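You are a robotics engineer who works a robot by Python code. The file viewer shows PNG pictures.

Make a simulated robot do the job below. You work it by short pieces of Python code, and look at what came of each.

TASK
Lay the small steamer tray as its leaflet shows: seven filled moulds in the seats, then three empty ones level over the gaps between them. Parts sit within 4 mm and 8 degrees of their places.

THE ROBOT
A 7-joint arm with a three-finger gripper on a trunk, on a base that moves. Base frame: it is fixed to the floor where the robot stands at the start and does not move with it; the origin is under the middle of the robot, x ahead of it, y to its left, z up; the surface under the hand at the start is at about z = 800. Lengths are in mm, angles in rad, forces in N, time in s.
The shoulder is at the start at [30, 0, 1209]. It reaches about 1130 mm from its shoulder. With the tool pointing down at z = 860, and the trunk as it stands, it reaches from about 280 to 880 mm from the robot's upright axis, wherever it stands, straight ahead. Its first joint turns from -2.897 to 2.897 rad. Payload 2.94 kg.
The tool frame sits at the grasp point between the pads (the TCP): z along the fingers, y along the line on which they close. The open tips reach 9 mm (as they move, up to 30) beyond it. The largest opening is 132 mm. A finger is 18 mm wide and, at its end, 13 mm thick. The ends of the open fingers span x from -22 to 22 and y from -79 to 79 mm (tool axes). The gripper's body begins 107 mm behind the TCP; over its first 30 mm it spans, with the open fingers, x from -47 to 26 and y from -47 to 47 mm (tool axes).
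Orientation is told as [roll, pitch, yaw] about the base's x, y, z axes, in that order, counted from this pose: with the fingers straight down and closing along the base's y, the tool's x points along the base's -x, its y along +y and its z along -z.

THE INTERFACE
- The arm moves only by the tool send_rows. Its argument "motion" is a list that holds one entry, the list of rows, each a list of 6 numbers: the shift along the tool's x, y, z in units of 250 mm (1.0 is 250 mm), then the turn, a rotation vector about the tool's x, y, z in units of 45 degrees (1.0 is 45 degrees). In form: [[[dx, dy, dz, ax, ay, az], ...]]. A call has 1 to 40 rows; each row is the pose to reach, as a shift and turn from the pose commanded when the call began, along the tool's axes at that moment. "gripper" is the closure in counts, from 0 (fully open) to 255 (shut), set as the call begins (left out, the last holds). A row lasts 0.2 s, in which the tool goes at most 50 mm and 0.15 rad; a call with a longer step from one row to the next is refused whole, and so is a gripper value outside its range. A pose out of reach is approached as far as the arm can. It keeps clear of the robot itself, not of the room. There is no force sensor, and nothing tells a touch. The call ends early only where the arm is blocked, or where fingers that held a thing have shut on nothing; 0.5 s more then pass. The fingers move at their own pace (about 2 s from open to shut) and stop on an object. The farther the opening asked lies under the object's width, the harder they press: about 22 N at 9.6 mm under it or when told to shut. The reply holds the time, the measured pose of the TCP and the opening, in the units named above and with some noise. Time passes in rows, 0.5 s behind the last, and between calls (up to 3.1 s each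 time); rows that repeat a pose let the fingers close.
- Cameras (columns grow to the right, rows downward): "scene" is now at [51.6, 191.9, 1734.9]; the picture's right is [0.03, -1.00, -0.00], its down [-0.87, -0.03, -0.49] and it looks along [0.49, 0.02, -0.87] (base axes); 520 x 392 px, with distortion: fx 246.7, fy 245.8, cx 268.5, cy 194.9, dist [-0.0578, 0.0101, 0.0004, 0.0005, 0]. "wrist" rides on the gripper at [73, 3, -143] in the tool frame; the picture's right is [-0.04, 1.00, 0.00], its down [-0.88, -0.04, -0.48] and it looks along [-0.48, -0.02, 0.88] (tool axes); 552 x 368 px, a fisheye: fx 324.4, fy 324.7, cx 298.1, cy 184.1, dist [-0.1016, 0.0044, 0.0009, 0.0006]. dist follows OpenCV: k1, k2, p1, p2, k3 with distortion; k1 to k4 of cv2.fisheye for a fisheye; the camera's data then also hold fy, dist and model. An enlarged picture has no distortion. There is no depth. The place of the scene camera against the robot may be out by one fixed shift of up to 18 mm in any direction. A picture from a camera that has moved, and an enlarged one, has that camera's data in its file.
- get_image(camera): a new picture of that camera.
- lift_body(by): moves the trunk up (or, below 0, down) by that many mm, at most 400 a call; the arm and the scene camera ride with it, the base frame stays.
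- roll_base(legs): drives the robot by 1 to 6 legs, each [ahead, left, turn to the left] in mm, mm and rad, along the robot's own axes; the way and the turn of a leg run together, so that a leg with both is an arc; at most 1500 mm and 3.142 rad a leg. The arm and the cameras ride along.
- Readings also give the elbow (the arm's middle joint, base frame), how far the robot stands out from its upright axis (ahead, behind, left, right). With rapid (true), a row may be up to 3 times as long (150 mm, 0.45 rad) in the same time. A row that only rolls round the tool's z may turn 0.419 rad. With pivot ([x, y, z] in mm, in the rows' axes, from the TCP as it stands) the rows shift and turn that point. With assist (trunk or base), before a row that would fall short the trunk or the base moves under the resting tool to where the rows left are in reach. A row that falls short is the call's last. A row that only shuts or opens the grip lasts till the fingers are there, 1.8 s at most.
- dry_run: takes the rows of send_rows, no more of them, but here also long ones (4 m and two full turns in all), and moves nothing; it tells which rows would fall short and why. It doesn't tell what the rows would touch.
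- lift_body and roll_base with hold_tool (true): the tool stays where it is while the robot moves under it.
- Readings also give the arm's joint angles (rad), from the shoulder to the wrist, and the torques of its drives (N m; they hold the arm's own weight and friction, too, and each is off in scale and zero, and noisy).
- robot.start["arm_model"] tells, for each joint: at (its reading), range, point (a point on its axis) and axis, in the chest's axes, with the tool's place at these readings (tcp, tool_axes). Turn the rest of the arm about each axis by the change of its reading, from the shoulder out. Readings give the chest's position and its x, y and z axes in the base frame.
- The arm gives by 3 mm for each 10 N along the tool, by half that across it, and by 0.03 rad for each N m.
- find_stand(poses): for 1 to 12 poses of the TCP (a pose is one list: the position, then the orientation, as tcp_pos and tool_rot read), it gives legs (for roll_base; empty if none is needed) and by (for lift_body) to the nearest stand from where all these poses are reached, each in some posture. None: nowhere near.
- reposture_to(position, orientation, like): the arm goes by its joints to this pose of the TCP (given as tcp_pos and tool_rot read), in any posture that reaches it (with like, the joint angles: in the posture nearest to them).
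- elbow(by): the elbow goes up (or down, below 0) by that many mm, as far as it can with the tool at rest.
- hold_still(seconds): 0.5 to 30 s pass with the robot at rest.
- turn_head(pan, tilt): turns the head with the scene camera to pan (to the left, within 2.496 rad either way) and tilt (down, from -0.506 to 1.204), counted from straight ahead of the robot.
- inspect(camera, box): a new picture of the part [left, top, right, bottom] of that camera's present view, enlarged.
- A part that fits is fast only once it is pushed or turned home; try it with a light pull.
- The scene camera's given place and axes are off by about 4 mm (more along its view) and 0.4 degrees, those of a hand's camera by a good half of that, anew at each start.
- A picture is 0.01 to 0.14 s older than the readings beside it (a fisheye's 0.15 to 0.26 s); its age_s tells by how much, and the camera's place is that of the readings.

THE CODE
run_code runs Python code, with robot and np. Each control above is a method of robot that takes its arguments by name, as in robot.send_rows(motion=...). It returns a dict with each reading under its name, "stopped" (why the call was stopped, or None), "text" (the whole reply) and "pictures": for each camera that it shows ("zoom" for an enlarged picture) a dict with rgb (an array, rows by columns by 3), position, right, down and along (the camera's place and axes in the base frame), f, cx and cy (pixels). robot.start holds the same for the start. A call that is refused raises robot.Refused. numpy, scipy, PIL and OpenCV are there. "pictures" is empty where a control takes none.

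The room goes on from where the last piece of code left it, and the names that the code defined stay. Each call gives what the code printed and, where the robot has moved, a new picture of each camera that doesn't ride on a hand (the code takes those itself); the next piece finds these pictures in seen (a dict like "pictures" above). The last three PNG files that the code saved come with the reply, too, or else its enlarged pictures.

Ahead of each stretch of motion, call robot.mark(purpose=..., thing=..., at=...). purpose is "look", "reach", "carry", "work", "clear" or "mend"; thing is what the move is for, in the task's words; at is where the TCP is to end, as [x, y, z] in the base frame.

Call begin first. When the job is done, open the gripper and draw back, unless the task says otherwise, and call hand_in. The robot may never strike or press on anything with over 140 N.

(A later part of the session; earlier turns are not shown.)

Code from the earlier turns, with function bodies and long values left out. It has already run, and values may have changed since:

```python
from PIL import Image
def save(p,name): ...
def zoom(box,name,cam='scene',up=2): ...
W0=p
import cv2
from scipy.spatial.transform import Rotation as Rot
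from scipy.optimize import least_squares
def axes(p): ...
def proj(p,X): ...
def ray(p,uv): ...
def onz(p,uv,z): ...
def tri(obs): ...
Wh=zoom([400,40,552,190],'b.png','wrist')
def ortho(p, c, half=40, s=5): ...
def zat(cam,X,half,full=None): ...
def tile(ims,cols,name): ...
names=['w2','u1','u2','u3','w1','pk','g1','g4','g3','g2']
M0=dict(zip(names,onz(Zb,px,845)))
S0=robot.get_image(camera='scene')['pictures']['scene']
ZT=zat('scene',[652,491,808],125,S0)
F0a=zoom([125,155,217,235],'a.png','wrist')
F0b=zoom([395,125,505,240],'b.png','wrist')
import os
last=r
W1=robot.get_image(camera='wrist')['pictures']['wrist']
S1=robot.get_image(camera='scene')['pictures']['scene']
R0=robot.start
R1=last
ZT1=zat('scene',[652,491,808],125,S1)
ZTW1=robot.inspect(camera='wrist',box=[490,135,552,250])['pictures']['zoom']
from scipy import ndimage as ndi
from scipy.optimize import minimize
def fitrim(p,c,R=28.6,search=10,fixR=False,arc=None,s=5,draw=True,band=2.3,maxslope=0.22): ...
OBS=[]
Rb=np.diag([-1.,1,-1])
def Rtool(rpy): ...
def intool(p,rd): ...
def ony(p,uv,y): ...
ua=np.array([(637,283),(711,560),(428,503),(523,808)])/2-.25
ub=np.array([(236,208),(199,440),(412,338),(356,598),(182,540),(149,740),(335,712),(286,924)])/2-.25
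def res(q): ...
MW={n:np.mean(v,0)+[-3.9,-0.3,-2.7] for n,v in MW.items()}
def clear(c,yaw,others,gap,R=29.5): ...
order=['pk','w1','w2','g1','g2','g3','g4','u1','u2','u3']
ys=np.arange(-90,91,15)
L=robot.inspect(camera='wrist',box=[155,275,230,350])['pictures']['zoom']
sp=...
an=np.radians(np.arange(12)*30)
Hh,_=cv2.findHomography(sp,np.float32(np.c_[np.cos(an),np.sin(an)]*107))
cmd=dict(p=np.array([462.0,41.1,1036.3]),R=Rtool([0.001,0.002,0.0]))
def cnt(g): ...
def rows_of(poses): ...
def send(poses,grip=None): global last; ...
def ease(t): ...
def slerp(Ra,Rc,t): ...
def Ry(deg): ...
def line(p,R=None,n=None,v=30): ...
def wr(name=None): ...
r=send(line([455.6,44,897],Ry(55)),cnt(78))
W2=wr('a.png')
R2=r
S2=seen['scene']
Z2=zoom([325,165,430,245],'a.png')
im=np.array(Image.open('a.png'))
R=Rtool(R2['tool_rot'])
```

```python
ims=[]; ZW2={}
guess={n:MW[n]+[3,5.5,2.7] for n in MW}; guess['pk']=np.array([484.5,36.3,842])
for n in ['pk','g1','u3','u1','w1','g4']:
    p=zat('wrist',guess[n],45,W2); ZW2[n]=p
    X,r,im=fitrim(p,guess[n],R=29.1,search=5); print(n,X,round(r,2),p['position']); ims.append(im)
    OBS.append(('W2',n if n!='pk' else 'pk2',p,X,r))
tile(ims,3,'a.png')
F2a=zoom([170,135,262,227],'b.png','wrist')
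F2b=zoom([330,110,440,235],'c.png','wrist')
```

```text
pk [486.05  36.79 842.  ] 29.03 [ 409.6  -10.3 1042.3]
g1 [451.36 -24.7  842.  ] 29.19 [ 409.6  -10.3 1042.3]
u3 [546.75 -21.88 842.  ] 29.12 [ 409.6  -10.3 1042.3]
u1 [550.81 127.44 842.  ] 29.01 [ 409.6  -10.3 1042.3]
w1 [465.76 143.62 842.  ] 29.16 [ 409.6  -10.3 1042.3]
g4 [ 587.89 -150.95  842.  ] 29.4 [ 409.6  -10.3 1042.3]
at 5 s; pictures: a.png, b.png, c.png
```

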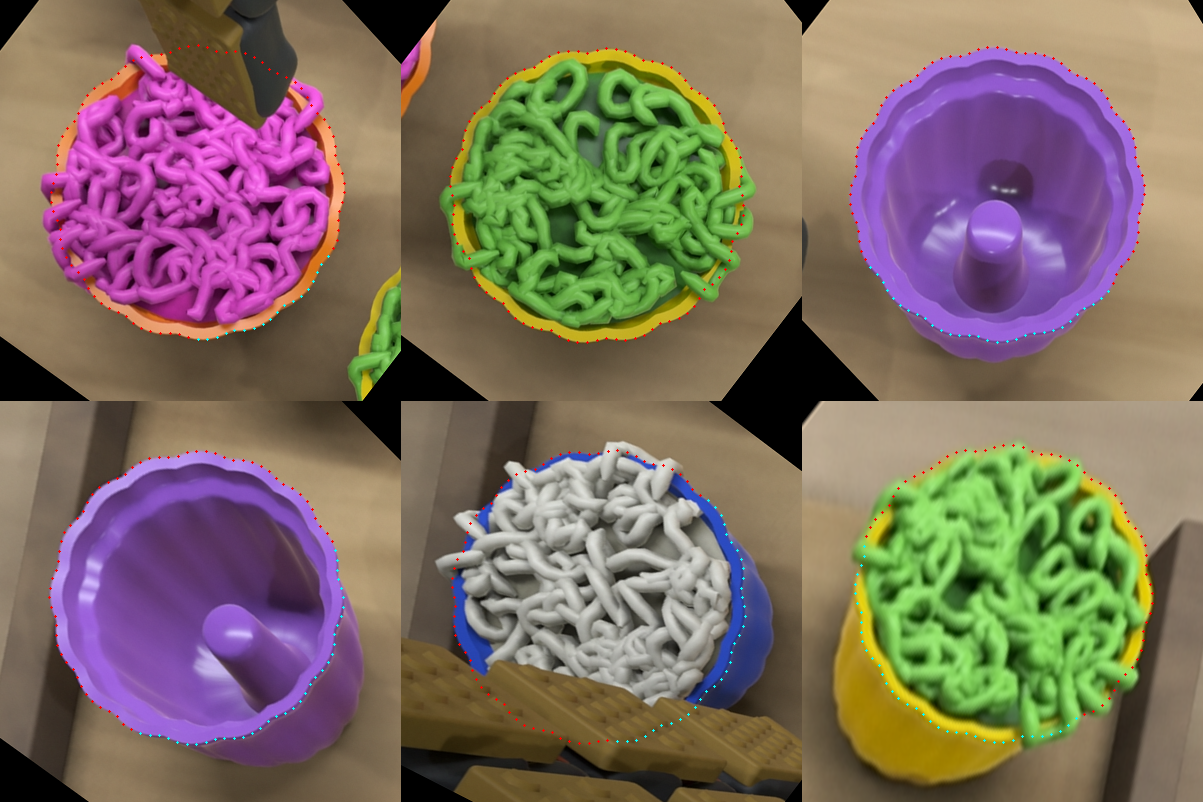

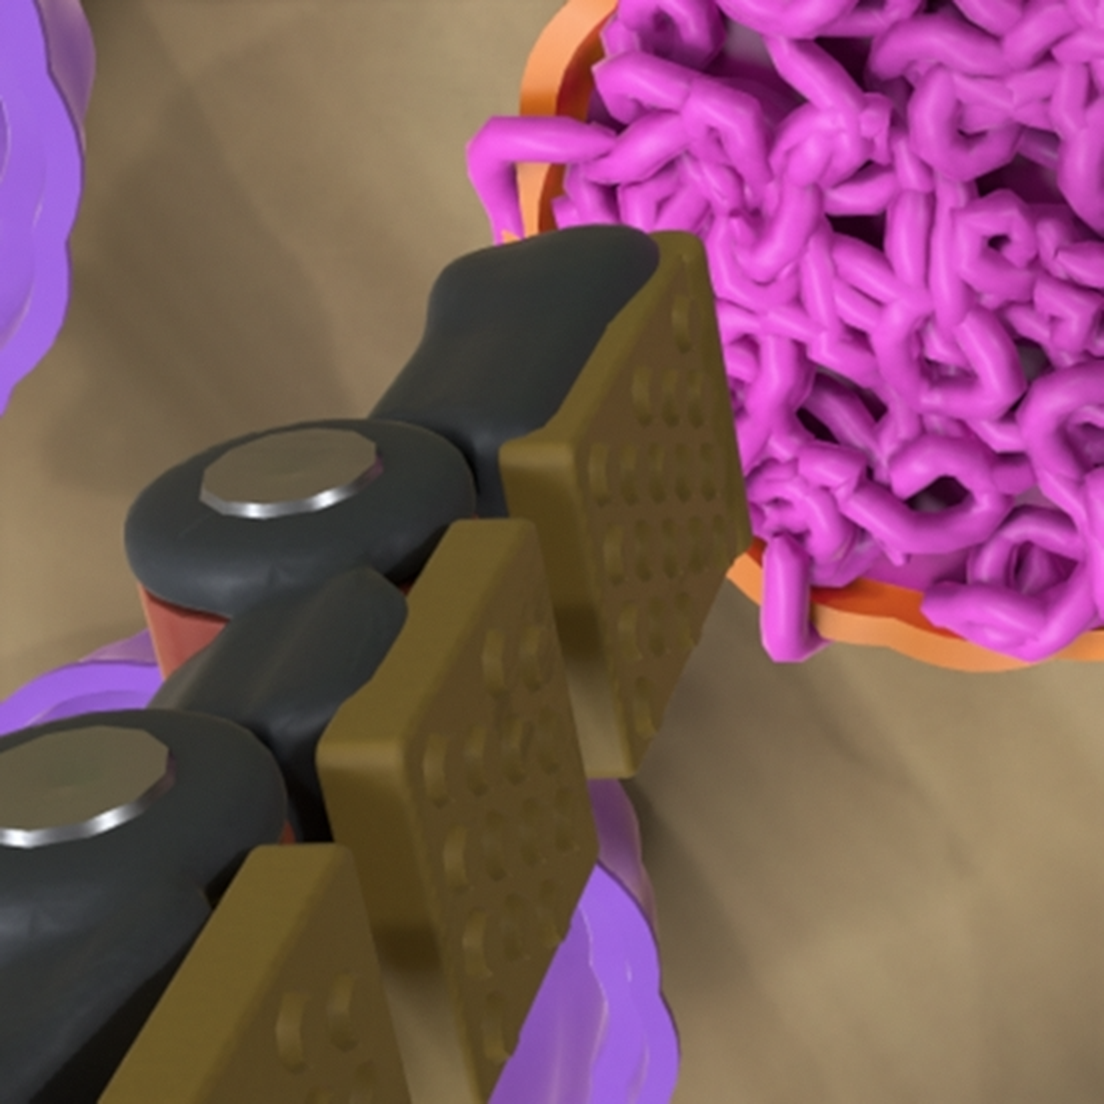

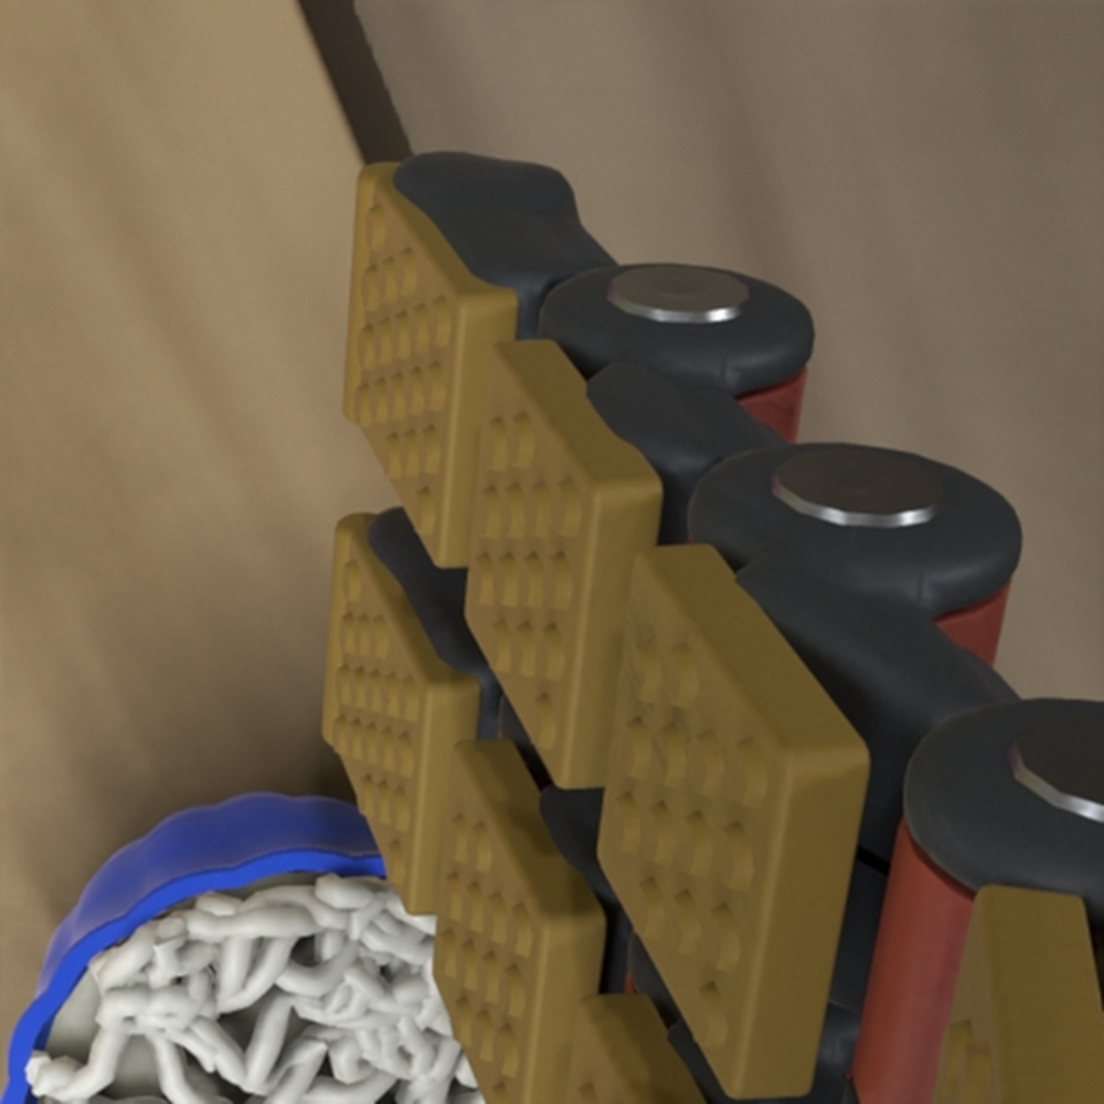

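```python
np.set_printoptions(precision=4)
for n in ['u1','g2']:
    p=zat('scene',M0[n],45,S2); X,r,im=fitrim(p,M0[n]+[1,0,-3],R=29.7,search=5); OBS.append(('S2',n,p,X,r))
    for o in OBS:
        if o[1]==n and o[0] in('S1','S2'): print(o[0],n,o[3],proj(S1 if o[0]=='S1' else S2,o[3]))
for S in (S0,S1,S2): print(S['position'],S['right'],S['down'],S['along'])
q=intool(W2,R2); print(q['position'],q['right'],q['down'],q['along'])
np.set_printoptions(precision=2)
CAMP=np.array([73.0,3.6,-142.7]); CAMA=axes({k:np.mean([intool(p,rd)[k] for p,rd in ((W0,R0),(W1,R1),(W2,R2))],0) for k in ('right','down','along')})
def toolcam(p,dt,dr):
    p=dict(p); p['position']=CAMP+dt; A=CAMA@Rot.from_rotvec(dr).as_matrix().T
    p['right'],p['down'],p['along']=A; return p
ua2=np.array([(700,240),(752,542),(572,450),(635,776)])/2-.25
ub2=np.array([(359,172),(343,412),(458,294),(438,565),(336,522),(323,737),(427,686),(409,912)])/2-.25
def padres(dt,dr,q):
    w,z1,L,dg,xo,g,z2,g2=q
    pad=lambda x,s,g,z:[[x+w,s*g,z],[x-w,s*g,z],[x+w,s*(g+dg),z-L],[x-w,s*(g+dg),z-L]]
    return np.r_[(proj(toolcam(F0a,dt,dr),pad(0,-1,g,z1))-ua).ravel()/2,(proj(toolcam(F0b,dt,dr),pad(xo,1,g,z1)+pad(-xo,1,g,z1))-ub).ravel()/2,
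      (proj(toolcam(F2a,dt,dr),pad(0,-1,g2,z2))-ua2).ravel()/2,(proj(toolcam(F2b,dt,dr),pad(xo,1,g2,z2)+pad(-xo,1,g2,z2))-ub2).ravel()/2,(g-66)/.4,(g2-39.35)/.4,(g-g2-26.7)/.2,(z1-8.5)/.7,(xo-13)/.3]
s=least_squares(lambda q:np.r_[padres(q[:3],q[3:6]/1000,q[6:]),q[:3]/2.5,q[3:6]/3],[0,0,0,0,0,0,8,9,24,1,13,66,24,39.3]); print(s.x,np.sqrt(np.diag(np.linalg.inv(s.jac.T@s.jac))),s.cost)
DT,DR=s.x[:3],s.x[3:6]/1000
```

```text
S1 u1 [560.4267 122.9538 842.    ] [[344.3618 195.2739]]
S2 u1 [560.2857 123.2348 842.    ] [[344.4546 195.3515]]
S1 g2 [ 426.0623 -136.2985  842.    ] [[413.4856 226.8731]]
S2 g2 [ 426.0338 -135.7372  842.    ] [[413.4667 226.9662]]
[  51.6  191.9 1734.9] [ 0.0334 -0.9994 -0.0005] [-0.8719 -0.0289 -0.4889] [ 0.4886  0.0167 -0.8724]
[  51.6  419.9 1735.2] [ 0.0342 -0.9994 -0.002 ] [-0.8719 -0.0288 -0.4888] [ 0.4885  0.0184 -0.8724]
[  52.   421.8 1734.9] [ 0.0341 -0.9994 -0.0006] [-0.872  -0.0295 -0.4886] [ 0.4883  0.0172 -0.8725]
[  71.4148    2.9752 -142.596 ] [-0.0443  0.9991 -0.0035] [-0.8796 -0.0407 -0.4739] [-0.4736 -0.018   0.8805]
[ 3.01  0.04  3.42 -1.67  0.44  0.74  8.74  8.23 23.96  1.28 13.   66.09 26.62 39.4 ] [0.51 0.44 0.93 2.18 2.7  1.36 0.07 0.68 0.25 0.12 0.09 0.27 0.73 0.2 ] 7.4433620450183575
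at 5 s; pictures: 079_zoom.png, 080_zoom.png
```

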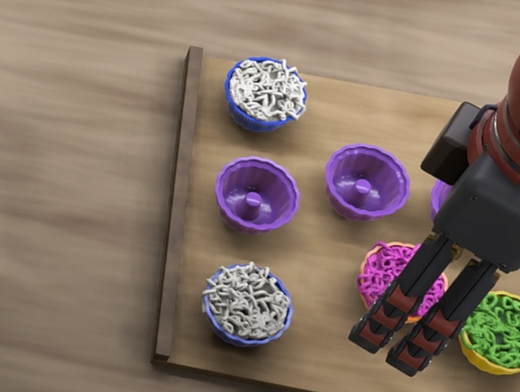

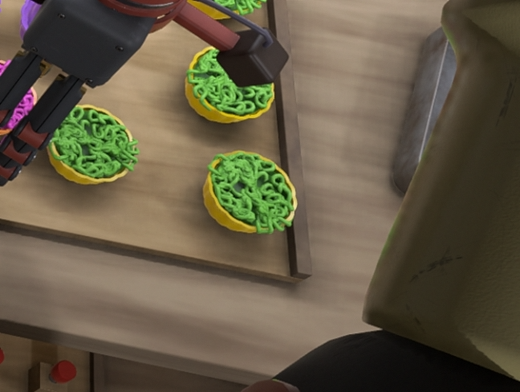

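```python
def corr(p,cam,P,extra=None):
    p=dict(p); A=axes(p)
    if cam=='W':
        R=A.T@CAMA   # tool axes in base
        p['position']=np.array(p['position'])+R@P[:3]; A=CAMA@Rot.from_rotvec(P[3:6]/1000).as_matrix().T@R.T
    else:
        p['position']=np.array(p['position'])+P[6:9]; A=A@Rot.from_rotvec(P[9:12]/1000).as_matrix().T
    if extra is not None:
        p['position']=p['position']+extra[:3]; A=A@Rot.from_rotvec(extra[3:]/1000).as_matrix().T
    p['right'],p['down'],p['along']=A; return p
def good(o):
    tag,n,p,X,r=o
    if tag[0]=='S': return abs(r-29.68)<0.2
    return not(tag=='W2' and n=='g4')
def BA(verbose=True):
    global P,MW,ZR,RR
    obs=[o for o in OBS if good(o)]; ns=sorted({o[1] for o in obs}); tags=sorted({o[0] for o in obs})
    x0=np.r_[DT,DR*1000,0,0,-15,0,0,0, 8.7,8.3,24,1.3,13,66,26.6,39.4, 839,29.1,np.ravel([[o[3][:2] for o in obs if o[1]==n][0] for n in ns]),np.zeros(6*len(tags))]
    def f(x):
        P=x[:12]; z,R=x[20:22]; XY=x[22:22+2*len(ns)].reshape(-1,2); E=x[22+2*len(ns):].reshape(-1,6)
        out=[padres(P[:3],P[3:6]/1000,x[12:20]),P[:3]/2.5,P[3:6]/3,P[6:9]/12,P[9:12]/6]
        for t,e in zip(tags,E): out.append(e/([1,3,.5,3,1,2] if t=='W1' else [.4,.4,.4,.5,.5,.5]))
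        for tag,n,p,X,r in obs:
            q=corr(p,tag[0],P,E[tags.index(tag)]); Y=onz(q,proj(p,X),z)[0]
            out.append((Y[:2]-XY[ns.index(n)])/(0.15 if tag[0]=='W' else 0.25))
            if tag[0]=='W': out.append([(r*(q['position'][2]-z)/(p['position'][2]-X[2])-R)/0.08])
        return np.concatenate(out)
    s=least_squares(f,x0); x=s.x; sd=np.sqrt(np.diag(np.linalg.inv(s.jac.T@s.jac)))
    P=x[:12]; ZR,RR=x[20:22]; MW={n:np.r_[x[22+2*i:24+2*i],ZR] for i,n in enumerate(ns)}
    print('cost',s.cost,len(s.fun),'\nP',P,'\nsd',sd[:12],'\npad',x[12:20],'z,R',x[20:22],sd[20:22])
    if verbose: print(MW); print(dict(zip(tags,x[22+2*len(ns):].reshape(-1,6))))
BA()
def truetcp(p):
    R=axes(p).T@CAMA; return np.array(p['position'])-R@CAMP,R
t,R=truetcp(W2); print(t,Rot.from_matrix(R@Rb).as_euler('xyz')*1000)
def fittray(p,c,ang=85.5,D=67.3,ri=22.6,ro=26.6,mask=None,s=4,fix=False):
    c=np.array(c,float); half=125; im=ortho(p,c,half,s); f=cv2.GaussianBlur(cv2.cvtColor(im,cv2.COLOR_RGB2GRAY).astype(np.float32),(0,0),1.0)
    th=np.linspace(0,2*np.pi,120,endpoint=False); ux,uy=np.cos(th),np.sin(th); o=np.array(p['position'])
    def cen(q): 
        a=np.radians(q[2]+60*np.arange(6)); return np.r_[[[q[0],q[1]]],np.c_[q[0]+q[3]*np.cos(a),q[1]+q[3]*np.sin(a)]]
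    def samp(F,x,y): return cv2.remap(F,((half-y)*s-.5).astype(np.float32),((half-x)*s-.5).astype(np.float32),cv2.INTER_LINEAR)
    ok=(im.astype(int).sum(2)>0).astype(np.float32)
    if mask is not None: ok=ok*mask(im)
    def sc(q,d=0.4):
        C=cen(q); x,y=C[:,:1],C[:,1:]; v=o[:2]-c[:2]-C; v=v/np.linalg.norm(v,axis=1)[:,None]; near=v[:,:1]*ux+v[:,1:]*uy
        gi=samp(f,x+(q[4]+d)*ux,y+(q[4]+d)*uy)-samp(f,x+(q[4]-d)*ux,y+(q[4]-d)*uy)
        go=samp(f,x+(q[5]-d)*ux,y+(q[5]-d)*uy)-samp(f,x+(q[5]+d)*ux,y+(q[5]+d)*uy)
        w=samp(ok,x+24.5*ux,y+24.5*uy)
        return -((np.tanh(gi/8)+np.tanh(go/8))*w).sum()/840
    best=min(([dx,dy,ang,D,ri,ro] for dx in np.arange(-6,6.1,1) for dy in np.arange(-6,6.1,1)),key=lambda q:sc(q,1.0)); q=np.array(best)
    for d in (0.8,0.4): q=minimize(sc,q,args=(d,),method='Nelder-Mead',options=dict(initial_simplex=np.vstack([q,q+0.5*np.eye(6)]),xatol=0.01,fatol=1e-5)).x
    im=np.clip(im.astype(np.float32)*1.8,0,255).astype(np.uint8)
    for C in cen(q):
        for r in q[4:6]:
            for i in range(0,120,3): cv2.circle(im,(int(round((half-C[1]-r*uy[i])*s-.5)),int(round((half-C[0]-r*ux[i])*s-.5))),1,(255,0,0),-1)
    return c+[q[0],q[1],0],q[2:],im
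ims=[]
for p,cam in ((ZT,'S'),(ZT1,'S'),(ZTW1,'W')):
    q=corr(p,cam,P); c=onz(q,proj(p,[652,490,808] if cam=='S' else [646,488,808]),810)[0]
    X,par,im=fittray(q,c); print(X,par); ims.append(cv2.resize(im,(600,600),interpolation=cv2.INTER_AREA))
tile(ims,3,'a.png')
```

```text
cost 25.643033547343315 188 
P [  3.63  -0.13   3.3   -2.73  -2.52   0.51  -1.41   5.19 -10.88  -3.01   4.76  -2.14] 
sd [0.4  0.2  0.87 0.91 1.43 0.93 3.19 2.65 2.43 2.22 3.16 1.66] 
pad [ 8.78  8.21 23.88  1.34 13.05 66.23 26.57 39.46] z,R [835.94  29.39] [1.18 0.07]
{'g1': array([449.55, -27.71, 835.94]), 'g2': array([ 417.05, -131.52,  835.94]), 'g3': array([ 500.77, -138.22,  835.94]), 'g4': array([ 586.94, -154.5 ,  835.94]), 'pk': array([457.77,  48.19, 835.94]), 'pk2': array([484.64,  34.55, 835.94]), 'u1': array([550.38, 126.5 , 835.94]), 'u2': array([563.59,  46.92, 835.94]), 'u3': array([545.83, -24.8 , 835.94]), 'w1': array([464.19, 142.89, 835.94]), 'w2': array([636.58, 110.42, 835.94])}
{'S0': array([ 0.09,  0.1 , -0.06,  0.18, -0.11,  0.04]), 'S1': array([-0.02, -0.  , -0.05,  0.03,  0.09,  0.02]), 'S2': array([-0.07, -0.09,  0.1 , -0.24,  0.05, -0.07]), 'W0': array([ 0.13,  0.32,  0.5 ,  0.34, -0.13, -0.41]), 'W1': array([ 0.25,  4.05,  0.12, -3.65, -0.12,  3.15]), 'W2': array([-0.17, -0.4 , -0.56, -0.13,  0.01,  0.18])}
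[454.21  46.84 899.29] [ -0.67   4.23 958.91]
[638.46 487.17 810.  ] [85.32 67.65 22.31 26.38]
[638.88 488.22 810.  ] [85.3  67.59 22.24 26.32]
[641.18 484.71 810.  ] [85.03 67.97 22.4  26.51]
at 5 s; pictures: a.png
```

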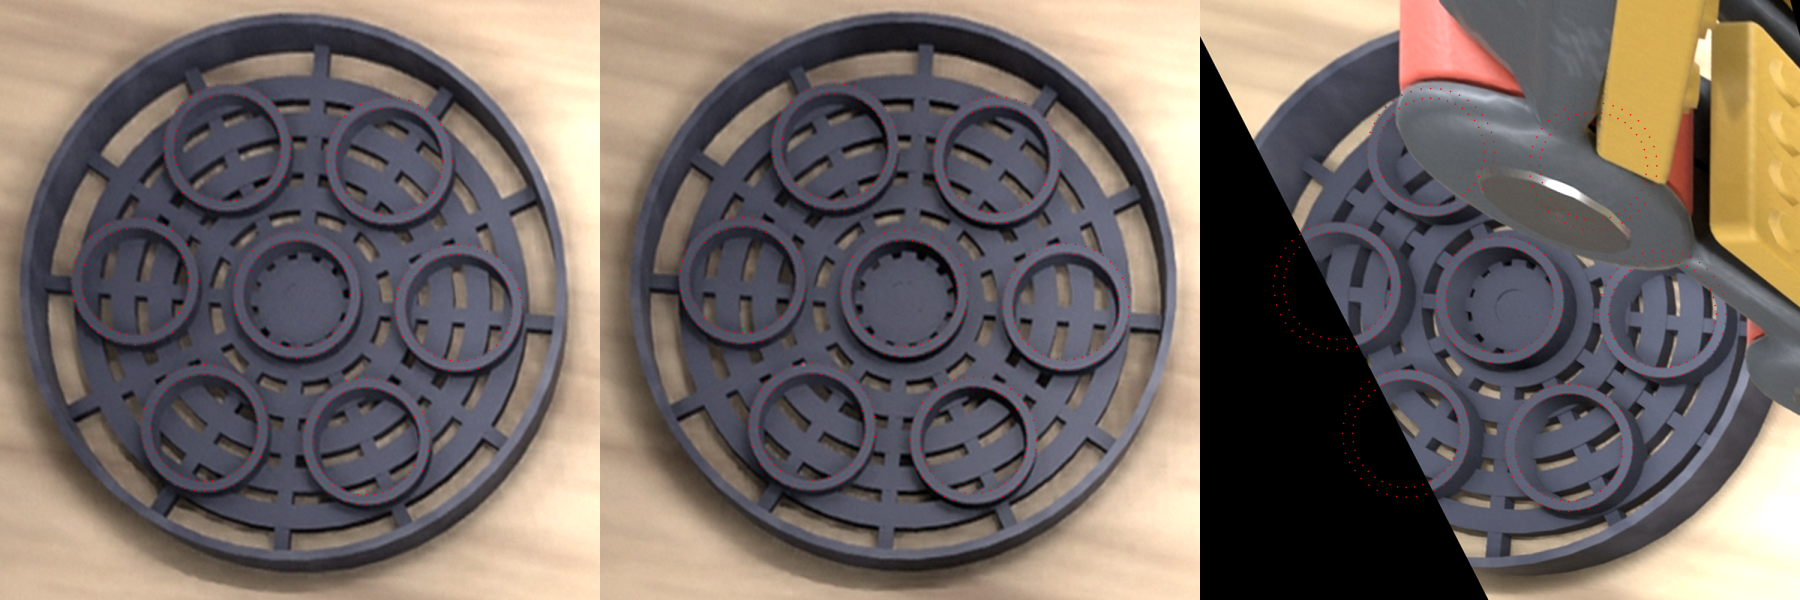

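```python
MW['pk']=MW['pk2']
ys=np.arange(30,100,5); print(ys)
for g in (78,70): print(np.array([clear(MW['pk'],np.radians(y),[MW[m] for m in order[1:]],g,29.8) for y in ys]))
```

```text
[30 35 40 45 50 55 60 65 70 75 80 85 90 95]
[ 3.43  2.69  3.    3.43  3.22  2.68  3.06  4.45  4.84  1.67 -0.78 -2.27 -2.64 -2.07]
[7.09 6.61 7.   7.43 7.22 6.65 6.82 7.84 7.07 4.47 2.56 1.48 1.33 1.93]
at 5 s; pictures: none, as the robot has not moved
```

```python
TIP=29.4
def state():
    global Wn,tcp,Rn,off
    Wn=wr(); tcp,Rn=truetcp(Wn); tip=tcp+Rn@[0,0,22]; off=tip-(cmd['p']+cmd['R']@[0,0,22])
    print('true tcp',tcp,'rpy mrad',Rot.from_matrix(Rn@Rb).as_euler('xyz')*1000,'off',off)
def clean():
    import glob
    for f in glob.glob('*_zoom.png'): os.remove(f)
def seerim(c,search=5,fixR=False,arc=None):
    p=zat('wrist',c,46,corr(Wn,'W',P)); q=corr(p,'W',P)
    X,r,im=fitrim(q,c,R=RR,search=search,fixR=fixR,arc=arc)
    o=q['position']; X3=o+(X-o)*RR/r
    print('rim on plane',X,'r',round(r,2),'by size',X3,'in tool',Rn.T@(X-tcp),Rn.T@(X3-tcp))
    return X,X3,im,p,r
state()
tgt=np.r_[MW['pk'][:2],ZR+TIP-10]-off
robot.mark(purpose='reach',thing='pink filled mould',at=list(map(float,tgt+off)))
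p0=cmd['p'].copy(); n=8
poses=[(np.r_[p0[:2]+(tgt-p0)[:2]*ease(k/4),p0[2]+(tgt-p0)[2]*ease((k-1.3)/(n-1.3))],cmd['R']) for k in range(1,n+1)]
send(poses,cnt(70.5)); state()
X,X3,im,p,r=seerim(MW['pk']); tile([im],1,'b.png'); wr('a.png');
```

```text
true tcp [454.21  46.84 899.29] rpy mrad [ -0.67   4.23 958.91] off [-1.43  2.75  2.3 ]
t 6.9 cmd [486.07  31.8  853.05] tcp [485.4, 32.7, 854.5] [-0.002, 0.003, 0.96] gap 70.2 stopped None 
  q [0.41, 0.382, 0.658, 1.716, -0.009, 0.38, -1.361] tq [-0.6, -24.52, -14.82, -9.97, -0.1, 0.11, -0.11]
true tcp [486.23  32.82 855.03] rpy mrad [ -0.6    3.77 957.27] off [0.13 0.95 1.98]
rim on plane [486.83  32.09 835.94] r 29.15 by size [487.21  32.56 834.67] in tool [ 0.19 -0.9  19.09] [-0.42 -0.93 20.35]
at 7 s; pictures: scene, b.png, a.png
```

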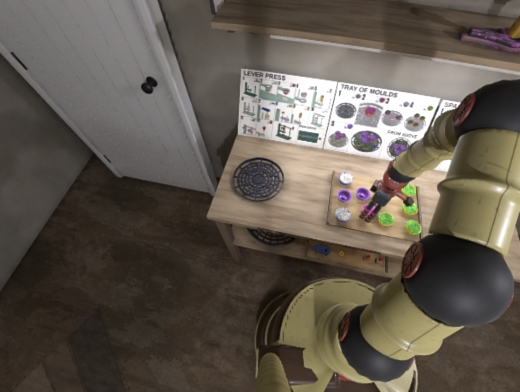

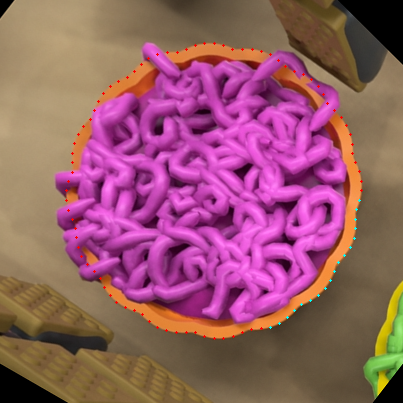

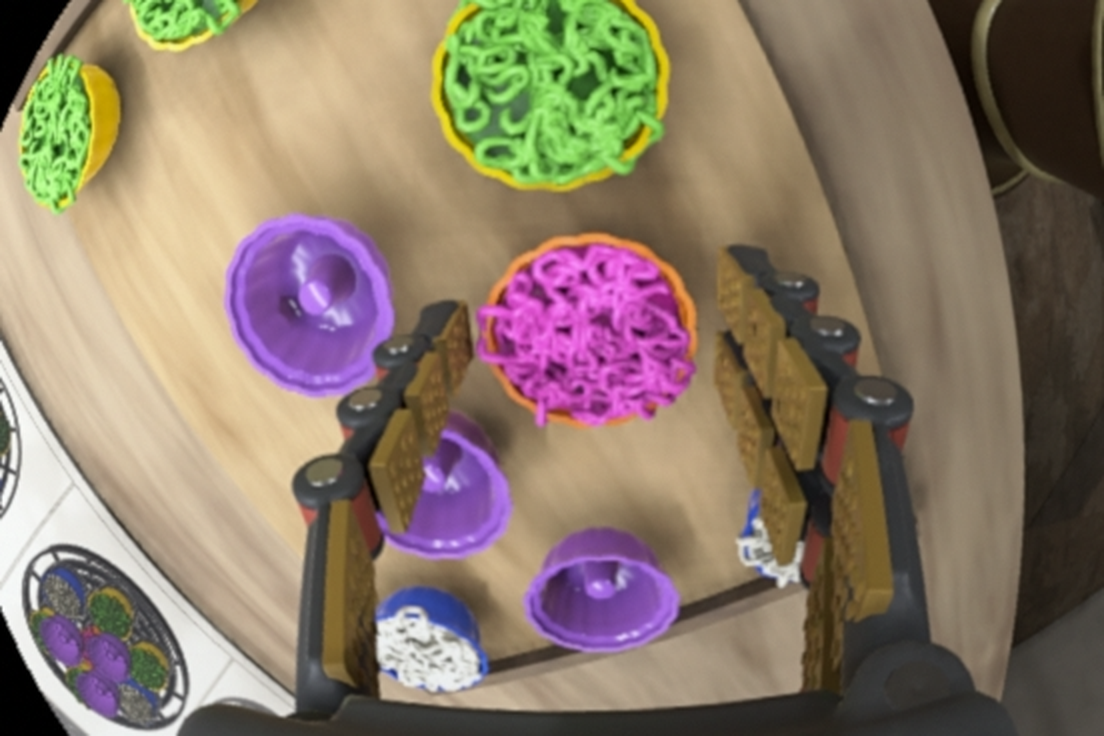

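```python
print(last['chest position'],last['chest axes'],last['robot x, y, heading'])
OBS.append(('W3','pk2',p,onz(p,proj(corr(p,'W',P),X),X[2]+3.3)[0],r))
def addobs(tag,n,**kw):
    X,X3,im,p,r=seerim(MW[n],**kw); print(n,X-MW[n]); OBS.append((tag,n,p,onz(p,proj(corr(p,'W',P),X),X[2]+P[2])[0],r)); return im
ims=[addobs('W3',n) for n in ('u3','u1','g1')]
send([(cmd['p'],cmd['R'])],cnt(52.5)); state()
print(last['chest position'],last['chest axes'],last['robot x, y, heading'])
ims+=[addobs('W4',n) for n in ('u3','u1')]
X,X3,im,p,r=seerim(tcp+Rn@[0,0,20]); tile(ims+[im],3,'b.png'); wr('a.png');
```

```text
[5.5, 228.6, 1207.6] [[1.0, 0.0008, -0.0044], [-0.0008, 1.0, 0.0008], [0.0044, -0.0008, 1.0]] [1.0, 231.9, -0.005]
rim on plane [547.56 -26.9  835.94] r 29.19 by size [548.3  -26.9  834.86] in tool [ 13.45 -84.52  19.19] [ 13.02 -85.12  20.27]
u3 [ 1.74 -2.11  0.  ]
rim on plane [552.27 123.05 835.94] r 29.12 by size [553.28 124.4  834.52] in tool [-111.87   -2.03   18.66] [-113.56   -2.08   20.08]
u1 [ 1.89 -3.44  0.  ]
rim on plane [451.84 -29.47 835.94] r 29.26 by size [451.89 -29.48 835.24] in tool [70.66 -7.73 19.36] [70.64 -7.78 20.06]
g1 [ 2.29 -1.75  0.  ]
t 7.9 cmd [486.07  31.8  853.05] tcp [485.4, 33.0, 854.0] [0.003, 0.003, 0.959] gap 57.3 stopped None 
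  q [0.41, 0.384, 0.658, 1.716, -0.007, 0.38, -1.361] tq [-0.55, -23.76, -15.01, -9.94, -0.07, 0.24, -0.1]
true tcp [486.12  33.11 854.53] rpy mrad [  0.4    3.74 957.23] off [0.   1.24 1.48]
[5.4, 228.6, 1207.6] [[1.0, 0.0008, -0.0044], [-0.0008, 1.0, 0.0007], [0.0044, -0.0007, 1.0]] [1.0, 231.9, -0.005]
rim on plane [548.2  -26.39 835.94] r 29.41 by size [548.1  -26.39 836.08] in tool [ 12.83 -85.02  18.6 ] [ 12.89 -84.94  18.46]
u3 [ 2.37 -1.59  0.  ]
rim on plane [553.   124.59 835.94] r 29.33 by size [553.2  124.85 835.67] in tool [-113.37   -2.01   18.16] [-113.7    -2.02   18.43]
u1 [ 2.62 -1.91  0.  ]
rim on plane [486.93  34.02 834.53] r 29.65 by size [486.51  33.47 835.96] in tool [-1.29 -0.15 20.  ] [-0.59 -0.11 18.57]
at 8 s; pictures: scene, b.png, a.png
```

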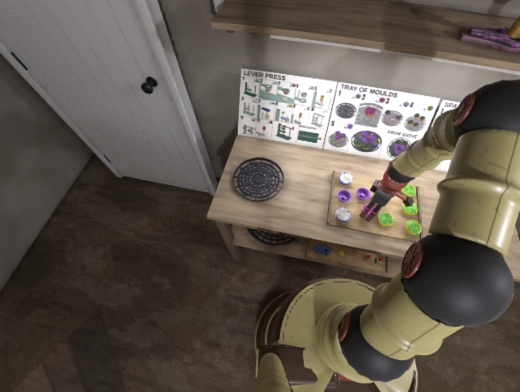

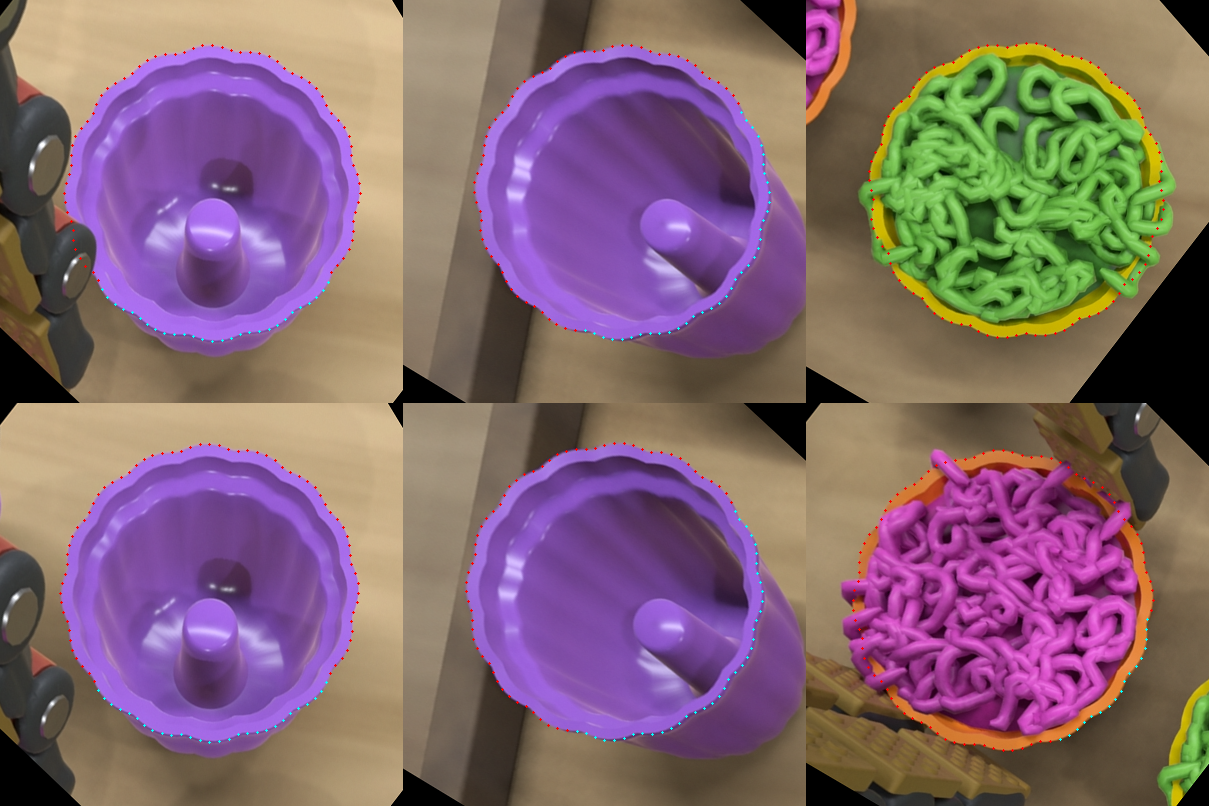

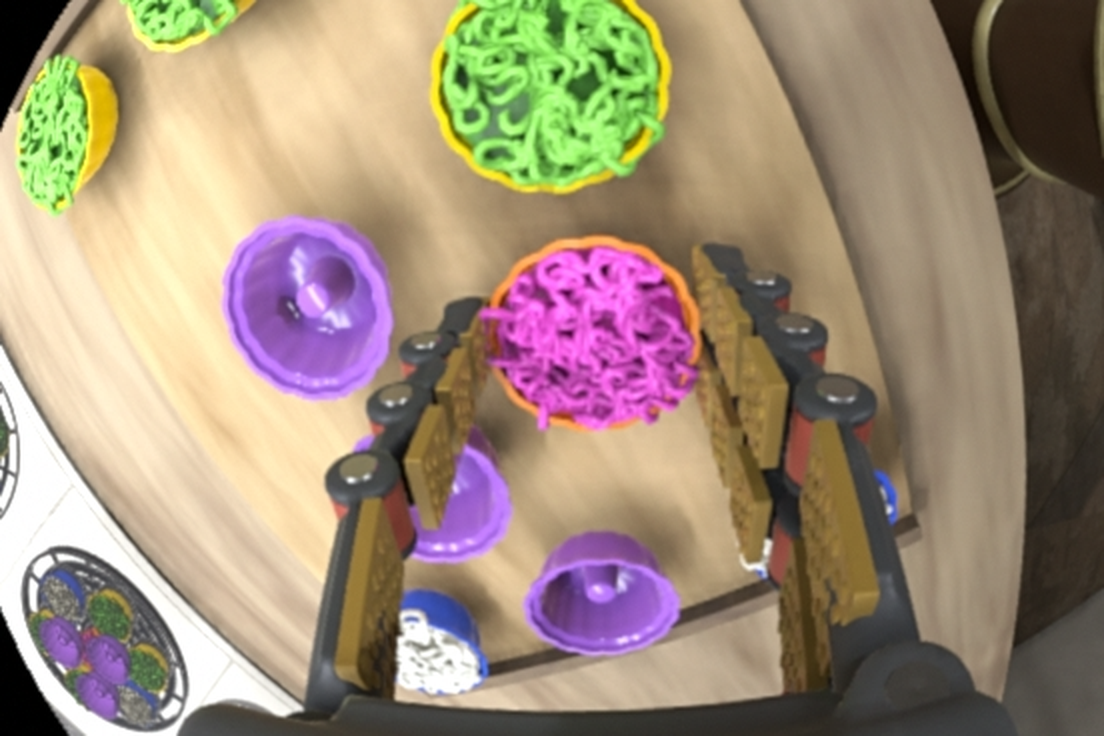

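```python
def arch(p1,R1,ztop,up=25,down=20,vmax=44,acc=13,dec=9):
    """rise straight by `up`, round over at ztop, and come straight down the last `down` mm"""
    p0=cmd['p'].copy(); p1=np.array(p1,float); L=np.linalg.norm((p1-p0)[:2]); d=(p1-p0)[:2]/L
    za=min(p0[2]+up,ztop); zb=min(p1[2]+down,ztop); a=min(L/2,45); t=np.linspace(0,np.pi/2,40)
    H=np.r_[0,a*(1-np.cos(t)),L-a+a*np.sin(t),L]; Z=np.r_[p0[2],za+(ztop-za)*np.sin(t),zb+(ztop-zb)*np.cos(t),p1[2]]
    S=np.r_[0,np.cumsum(np.hypot(np.diff(H),np.diff(Z))+1e-9)]; s=np.linspace(0,S[-1],4000); sm=(s[1:]+s[:-1])/2
    ang=np.linalg.norm(Rot.from_matrix(cmd['R'].T@R1).as_rotvec()); vm=min(vmax,0.135*L/(1.5*ang+1e-9))
    v=np.minimum(vm,np.minimum(np.sqrt(2*acc*sm),np.minimum(np.sqrt(2*dec*(S[-1]-sm)),2.2*(S[-1]-sm)**(2/3))))
    T=np.r_[0,np.cumsum(np.diff(s)/v)]; n=int(np.ceil(T[-1])); sk=np.interp(np.arange(1,n+1)/n*T[-1],T,s)
    h=np.interp(sk,S,H); z=np.interp(sk,S,Z)
    return [(np.r_[p0[:2]+d*hh,zz],slerp(cmd['R'],R1,ease(hh/L))) for hh,zz in zip(h,z)]
TC=np.array([638.7,487.7,810.]); TA=85.3; TD=67.6
robot.mark(purpose='carry',thing='pink filled mould',at=[638.7,487.7,853])
poses=arch([638.7,486.5,874],Ry(55),922,up=38,down=18); print(len(poses))
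print(robot.dry_run(motion=[rows_of(poses)])['text'])
send(poses); state(); print(last['chest position'],last['chest axes'],last['elbow'])
X,X3,im,p,r=seerim(tcp+Rn@[0,0,18.6])
ZTW=zat('wrist',TC,105,corr(Wn,'W',P)); Xt,par,im2=fittray(corr(ZTW,'W',P),TC,TA,TD,22.3,26.4,mask=lambda im:(im.max(2)<130)); print(Xt,par)
tile([im2],1,'b.png'); wr('a.png'); Zs=zoom([225,135,312,205],'c.png')
```

```text
19
every row is in reach
t 12.7 cmd [638.7 486.5 874. ] tcp [636.4, 488.6, 874.5] [-0.002, 0.002, 0.958] gap 57.3 stopped None 
  q [-0.401, 0.661, 0.48, 1.309, -0.003, 0.686, -0.555] tq [-0.44, -32.15, -18.2, -14.58, -0.06, 0.06, -0.15]
true tcp [639.   488.87 875.05] rpy mrad [ -4.22   2.28 958.74] off [0.34 2.27 1.05]
[6.9, 233.5, 1208.2] [[1.0, 0.0008, -0.0056], [-0.0008, 1.0, -0.0031], [0.0056, 0.0031, 1.0]] [361.5, 369.0, 1440.6]
rim on plane [639.51 489.34 856.45] r 29.46 by size [639.4  489.2  856.82] in tool [-0.73 -0.07 18.6 ] [-0.54 -0.07 18.23]
[642.44 486.58 810.  ] [85.22 66.92 22.1  26.06]
at 13 s; pictures: scene, b.png, a.png, c.png
```

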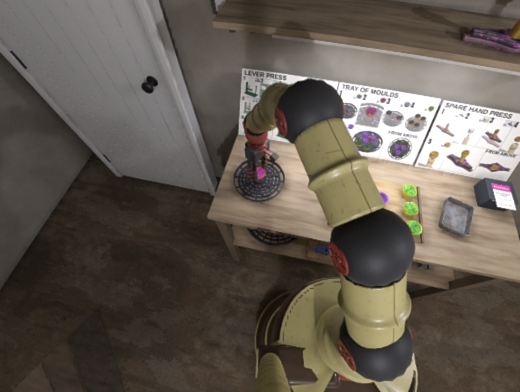

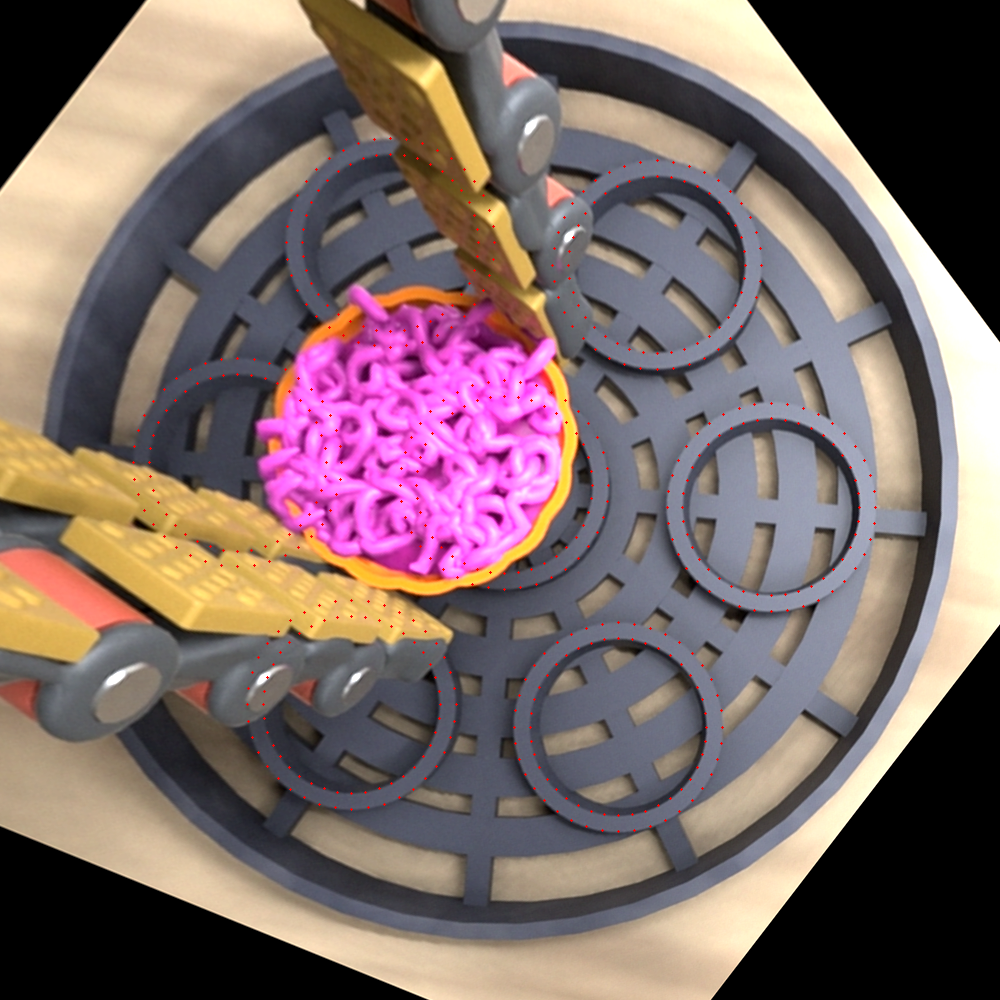

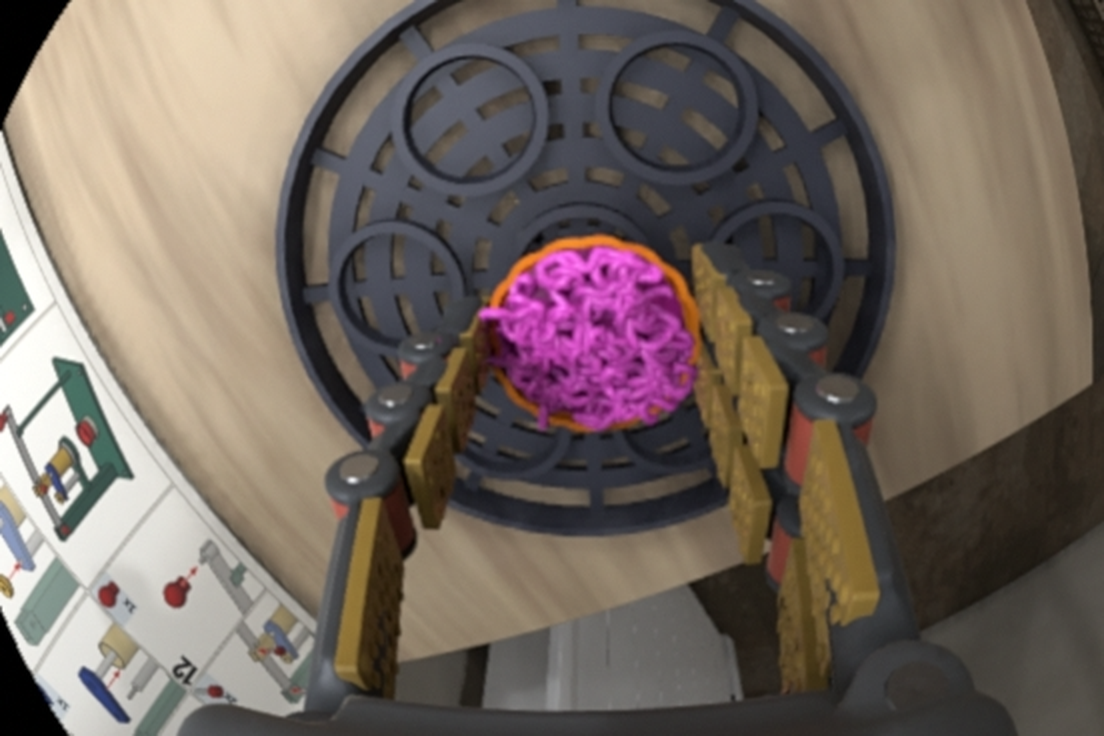

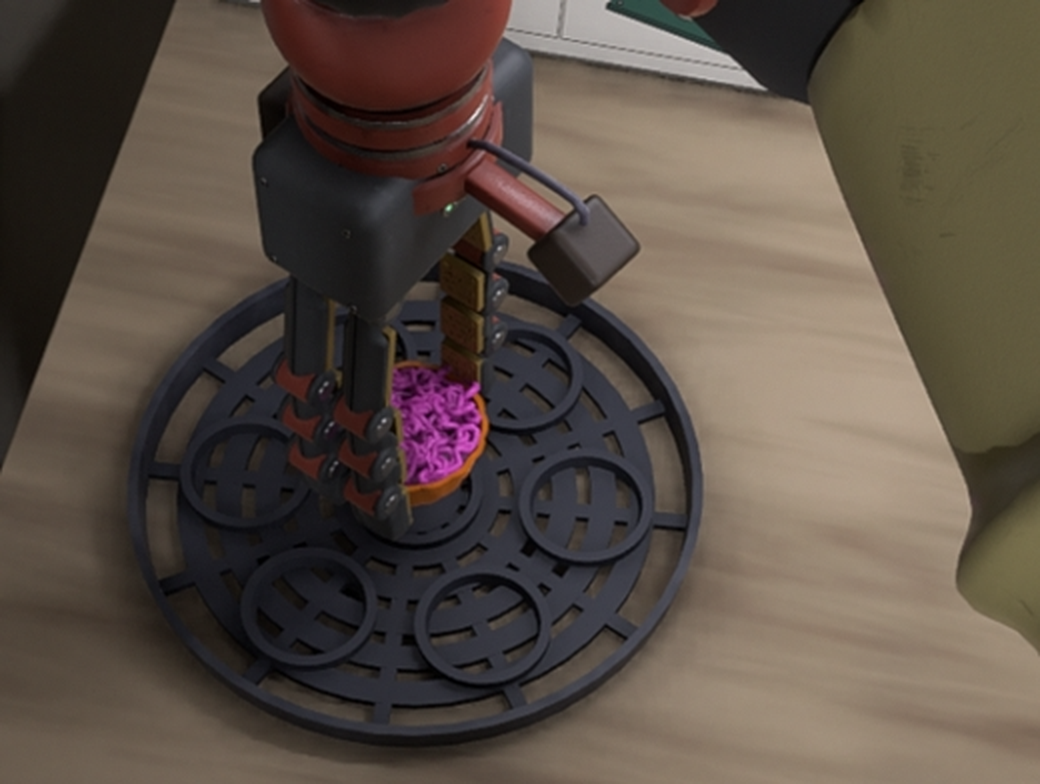

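```python
hs=np.arange(0,38,2.); print(hs); ims=[]
for tag,n,p,X,r in OBS:
    if tag[0]=='W' and n[0]=='u':
        o=np.array(p['position']); X3=o+(X-o)*RR/r
        hsv=cv2.cvtColor(p['rgb'],cv2.COLOR_RGB2HSV); rgb=p['rgb'].astype(np.float32)
        m=ndi.binary_fill_holes((rgb[...,2]-rgb[...,1])>15).astype(np.float32)
        v=(o-X3)[:2]; sl=np.linalg.norm(v)/(o[2]-X3[2]); a0=np.arctan2(v[1],v[0]); th=a0+np.radians(np.linspace(-70,70,57)); out=[]
        for h in hs:
            rs=np.arange(10,33,0.1); XX=np.stack([X3[0]+rs[:,None]*np.cos(th),X3[1]+rs[:,None]*np.sin(th),np.full((len(rs),len(th)),X3[2]-h)],-1)
            uv=proj(p,XX.reshape(-1,3)); ins=ndi.map_coordinates(m,[uv[:,1],uv[:,0]],order=1,cval=1).reshape(len(rs),-1)>0.5
            k=np.argmin(ins.mean(1)>0.95); out.append(rs[k])
        print(tag,n,round(sl,2),np.round(out,1))
        if sl>0.9: ims.append(ortho(p,X3,60,4))
tile(ims,4,'a.png')
Image.fromarray(np.clip(ortho(corr(ZTW1,'W',P),[641.18,484.71,810],125,4)*2.,0,255).astype(np.uint8)).save('b.png')
```

```text
[ 0.  2.  4.  6.  8. 10. 12. 14. 16. 18. 20. 22. 24. 26. 28. 30. 32. 34. 36.]
W0 u1 1.02 [29.5 28.6 27.7 27.  26.5 25.9 25.7 25.1 24.6 23.8 22.9 22.1 20.8 19.1 17.4 15.7 13.9 12.1 10.3]
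W1 u1 0.53 [29.2 28.6 28.2 27.5 26.9 26.2 25.6 25.  24.3 23.5 22.7 21.8 21.  20.2 19.3 18.4 17.6 16.8 15.9]
W1 u2 0.52 [29.3 28.8 28.4 27.8 27.1 26.5 25.8 25.1 24.4 23.7 22.9 22.  21.2 20.4 19.6 18.7 18.  17.1 16.2]
W1 u3 0.51 [29.2 28.8 28.2 27.7 27.  26.4 25.8 25.1 24.3 23.6 22.8 22.  21.2 20.4 19.7 18.7 17.9 17.1 16.2]
W2 u3 0.69 [29.3 28.7 28.2 27.6 27.1 26.4 25.8 25.1 24.4 23.7 22.9 22.  21.  20.  19.  17.9 16.8 15.8 14.8]
W2 u1 0.98 [29.3 28.5 27.8 27.2 26.6 26.1 25.5 24.9 24.4 23.7 22.9 22.  20.6 19.  17.5 15.9 14.4 12.9 11.3]
W3 u3 0.68 [26.  26.5 27.  27.6 27.  26.5 25.9 25.2 24.6 23.8 22.9 22.  21.  20.2 19.2 18.3 17.4 16.4 15.4]
W3 u1 1.18 [29.2 28.6 27.8 27.  25.8 25.2 24.7 24.8 24.3 23.7 23.2 22.  20.7 19.2 17.4 15.6 13.8 11.9 10.1]
W4 u3 0.69 [29.3 28.9 28.3 27.7 27.  26.4 25.7 25.2 24.4 23.6 22.9 22.  21.  20.1 19.1 18.1 17.2 16.2 15.4]
W4 u1 1.19 [29.1 28.4 27.6 26.9 25.7 25.1 24.6 24.8 24.2 23.6 23.2 22.  20.7 19.1 17.4 15.5 13.6 11.7 10. ]
at 13 s; pictures: a.png, b.png
```

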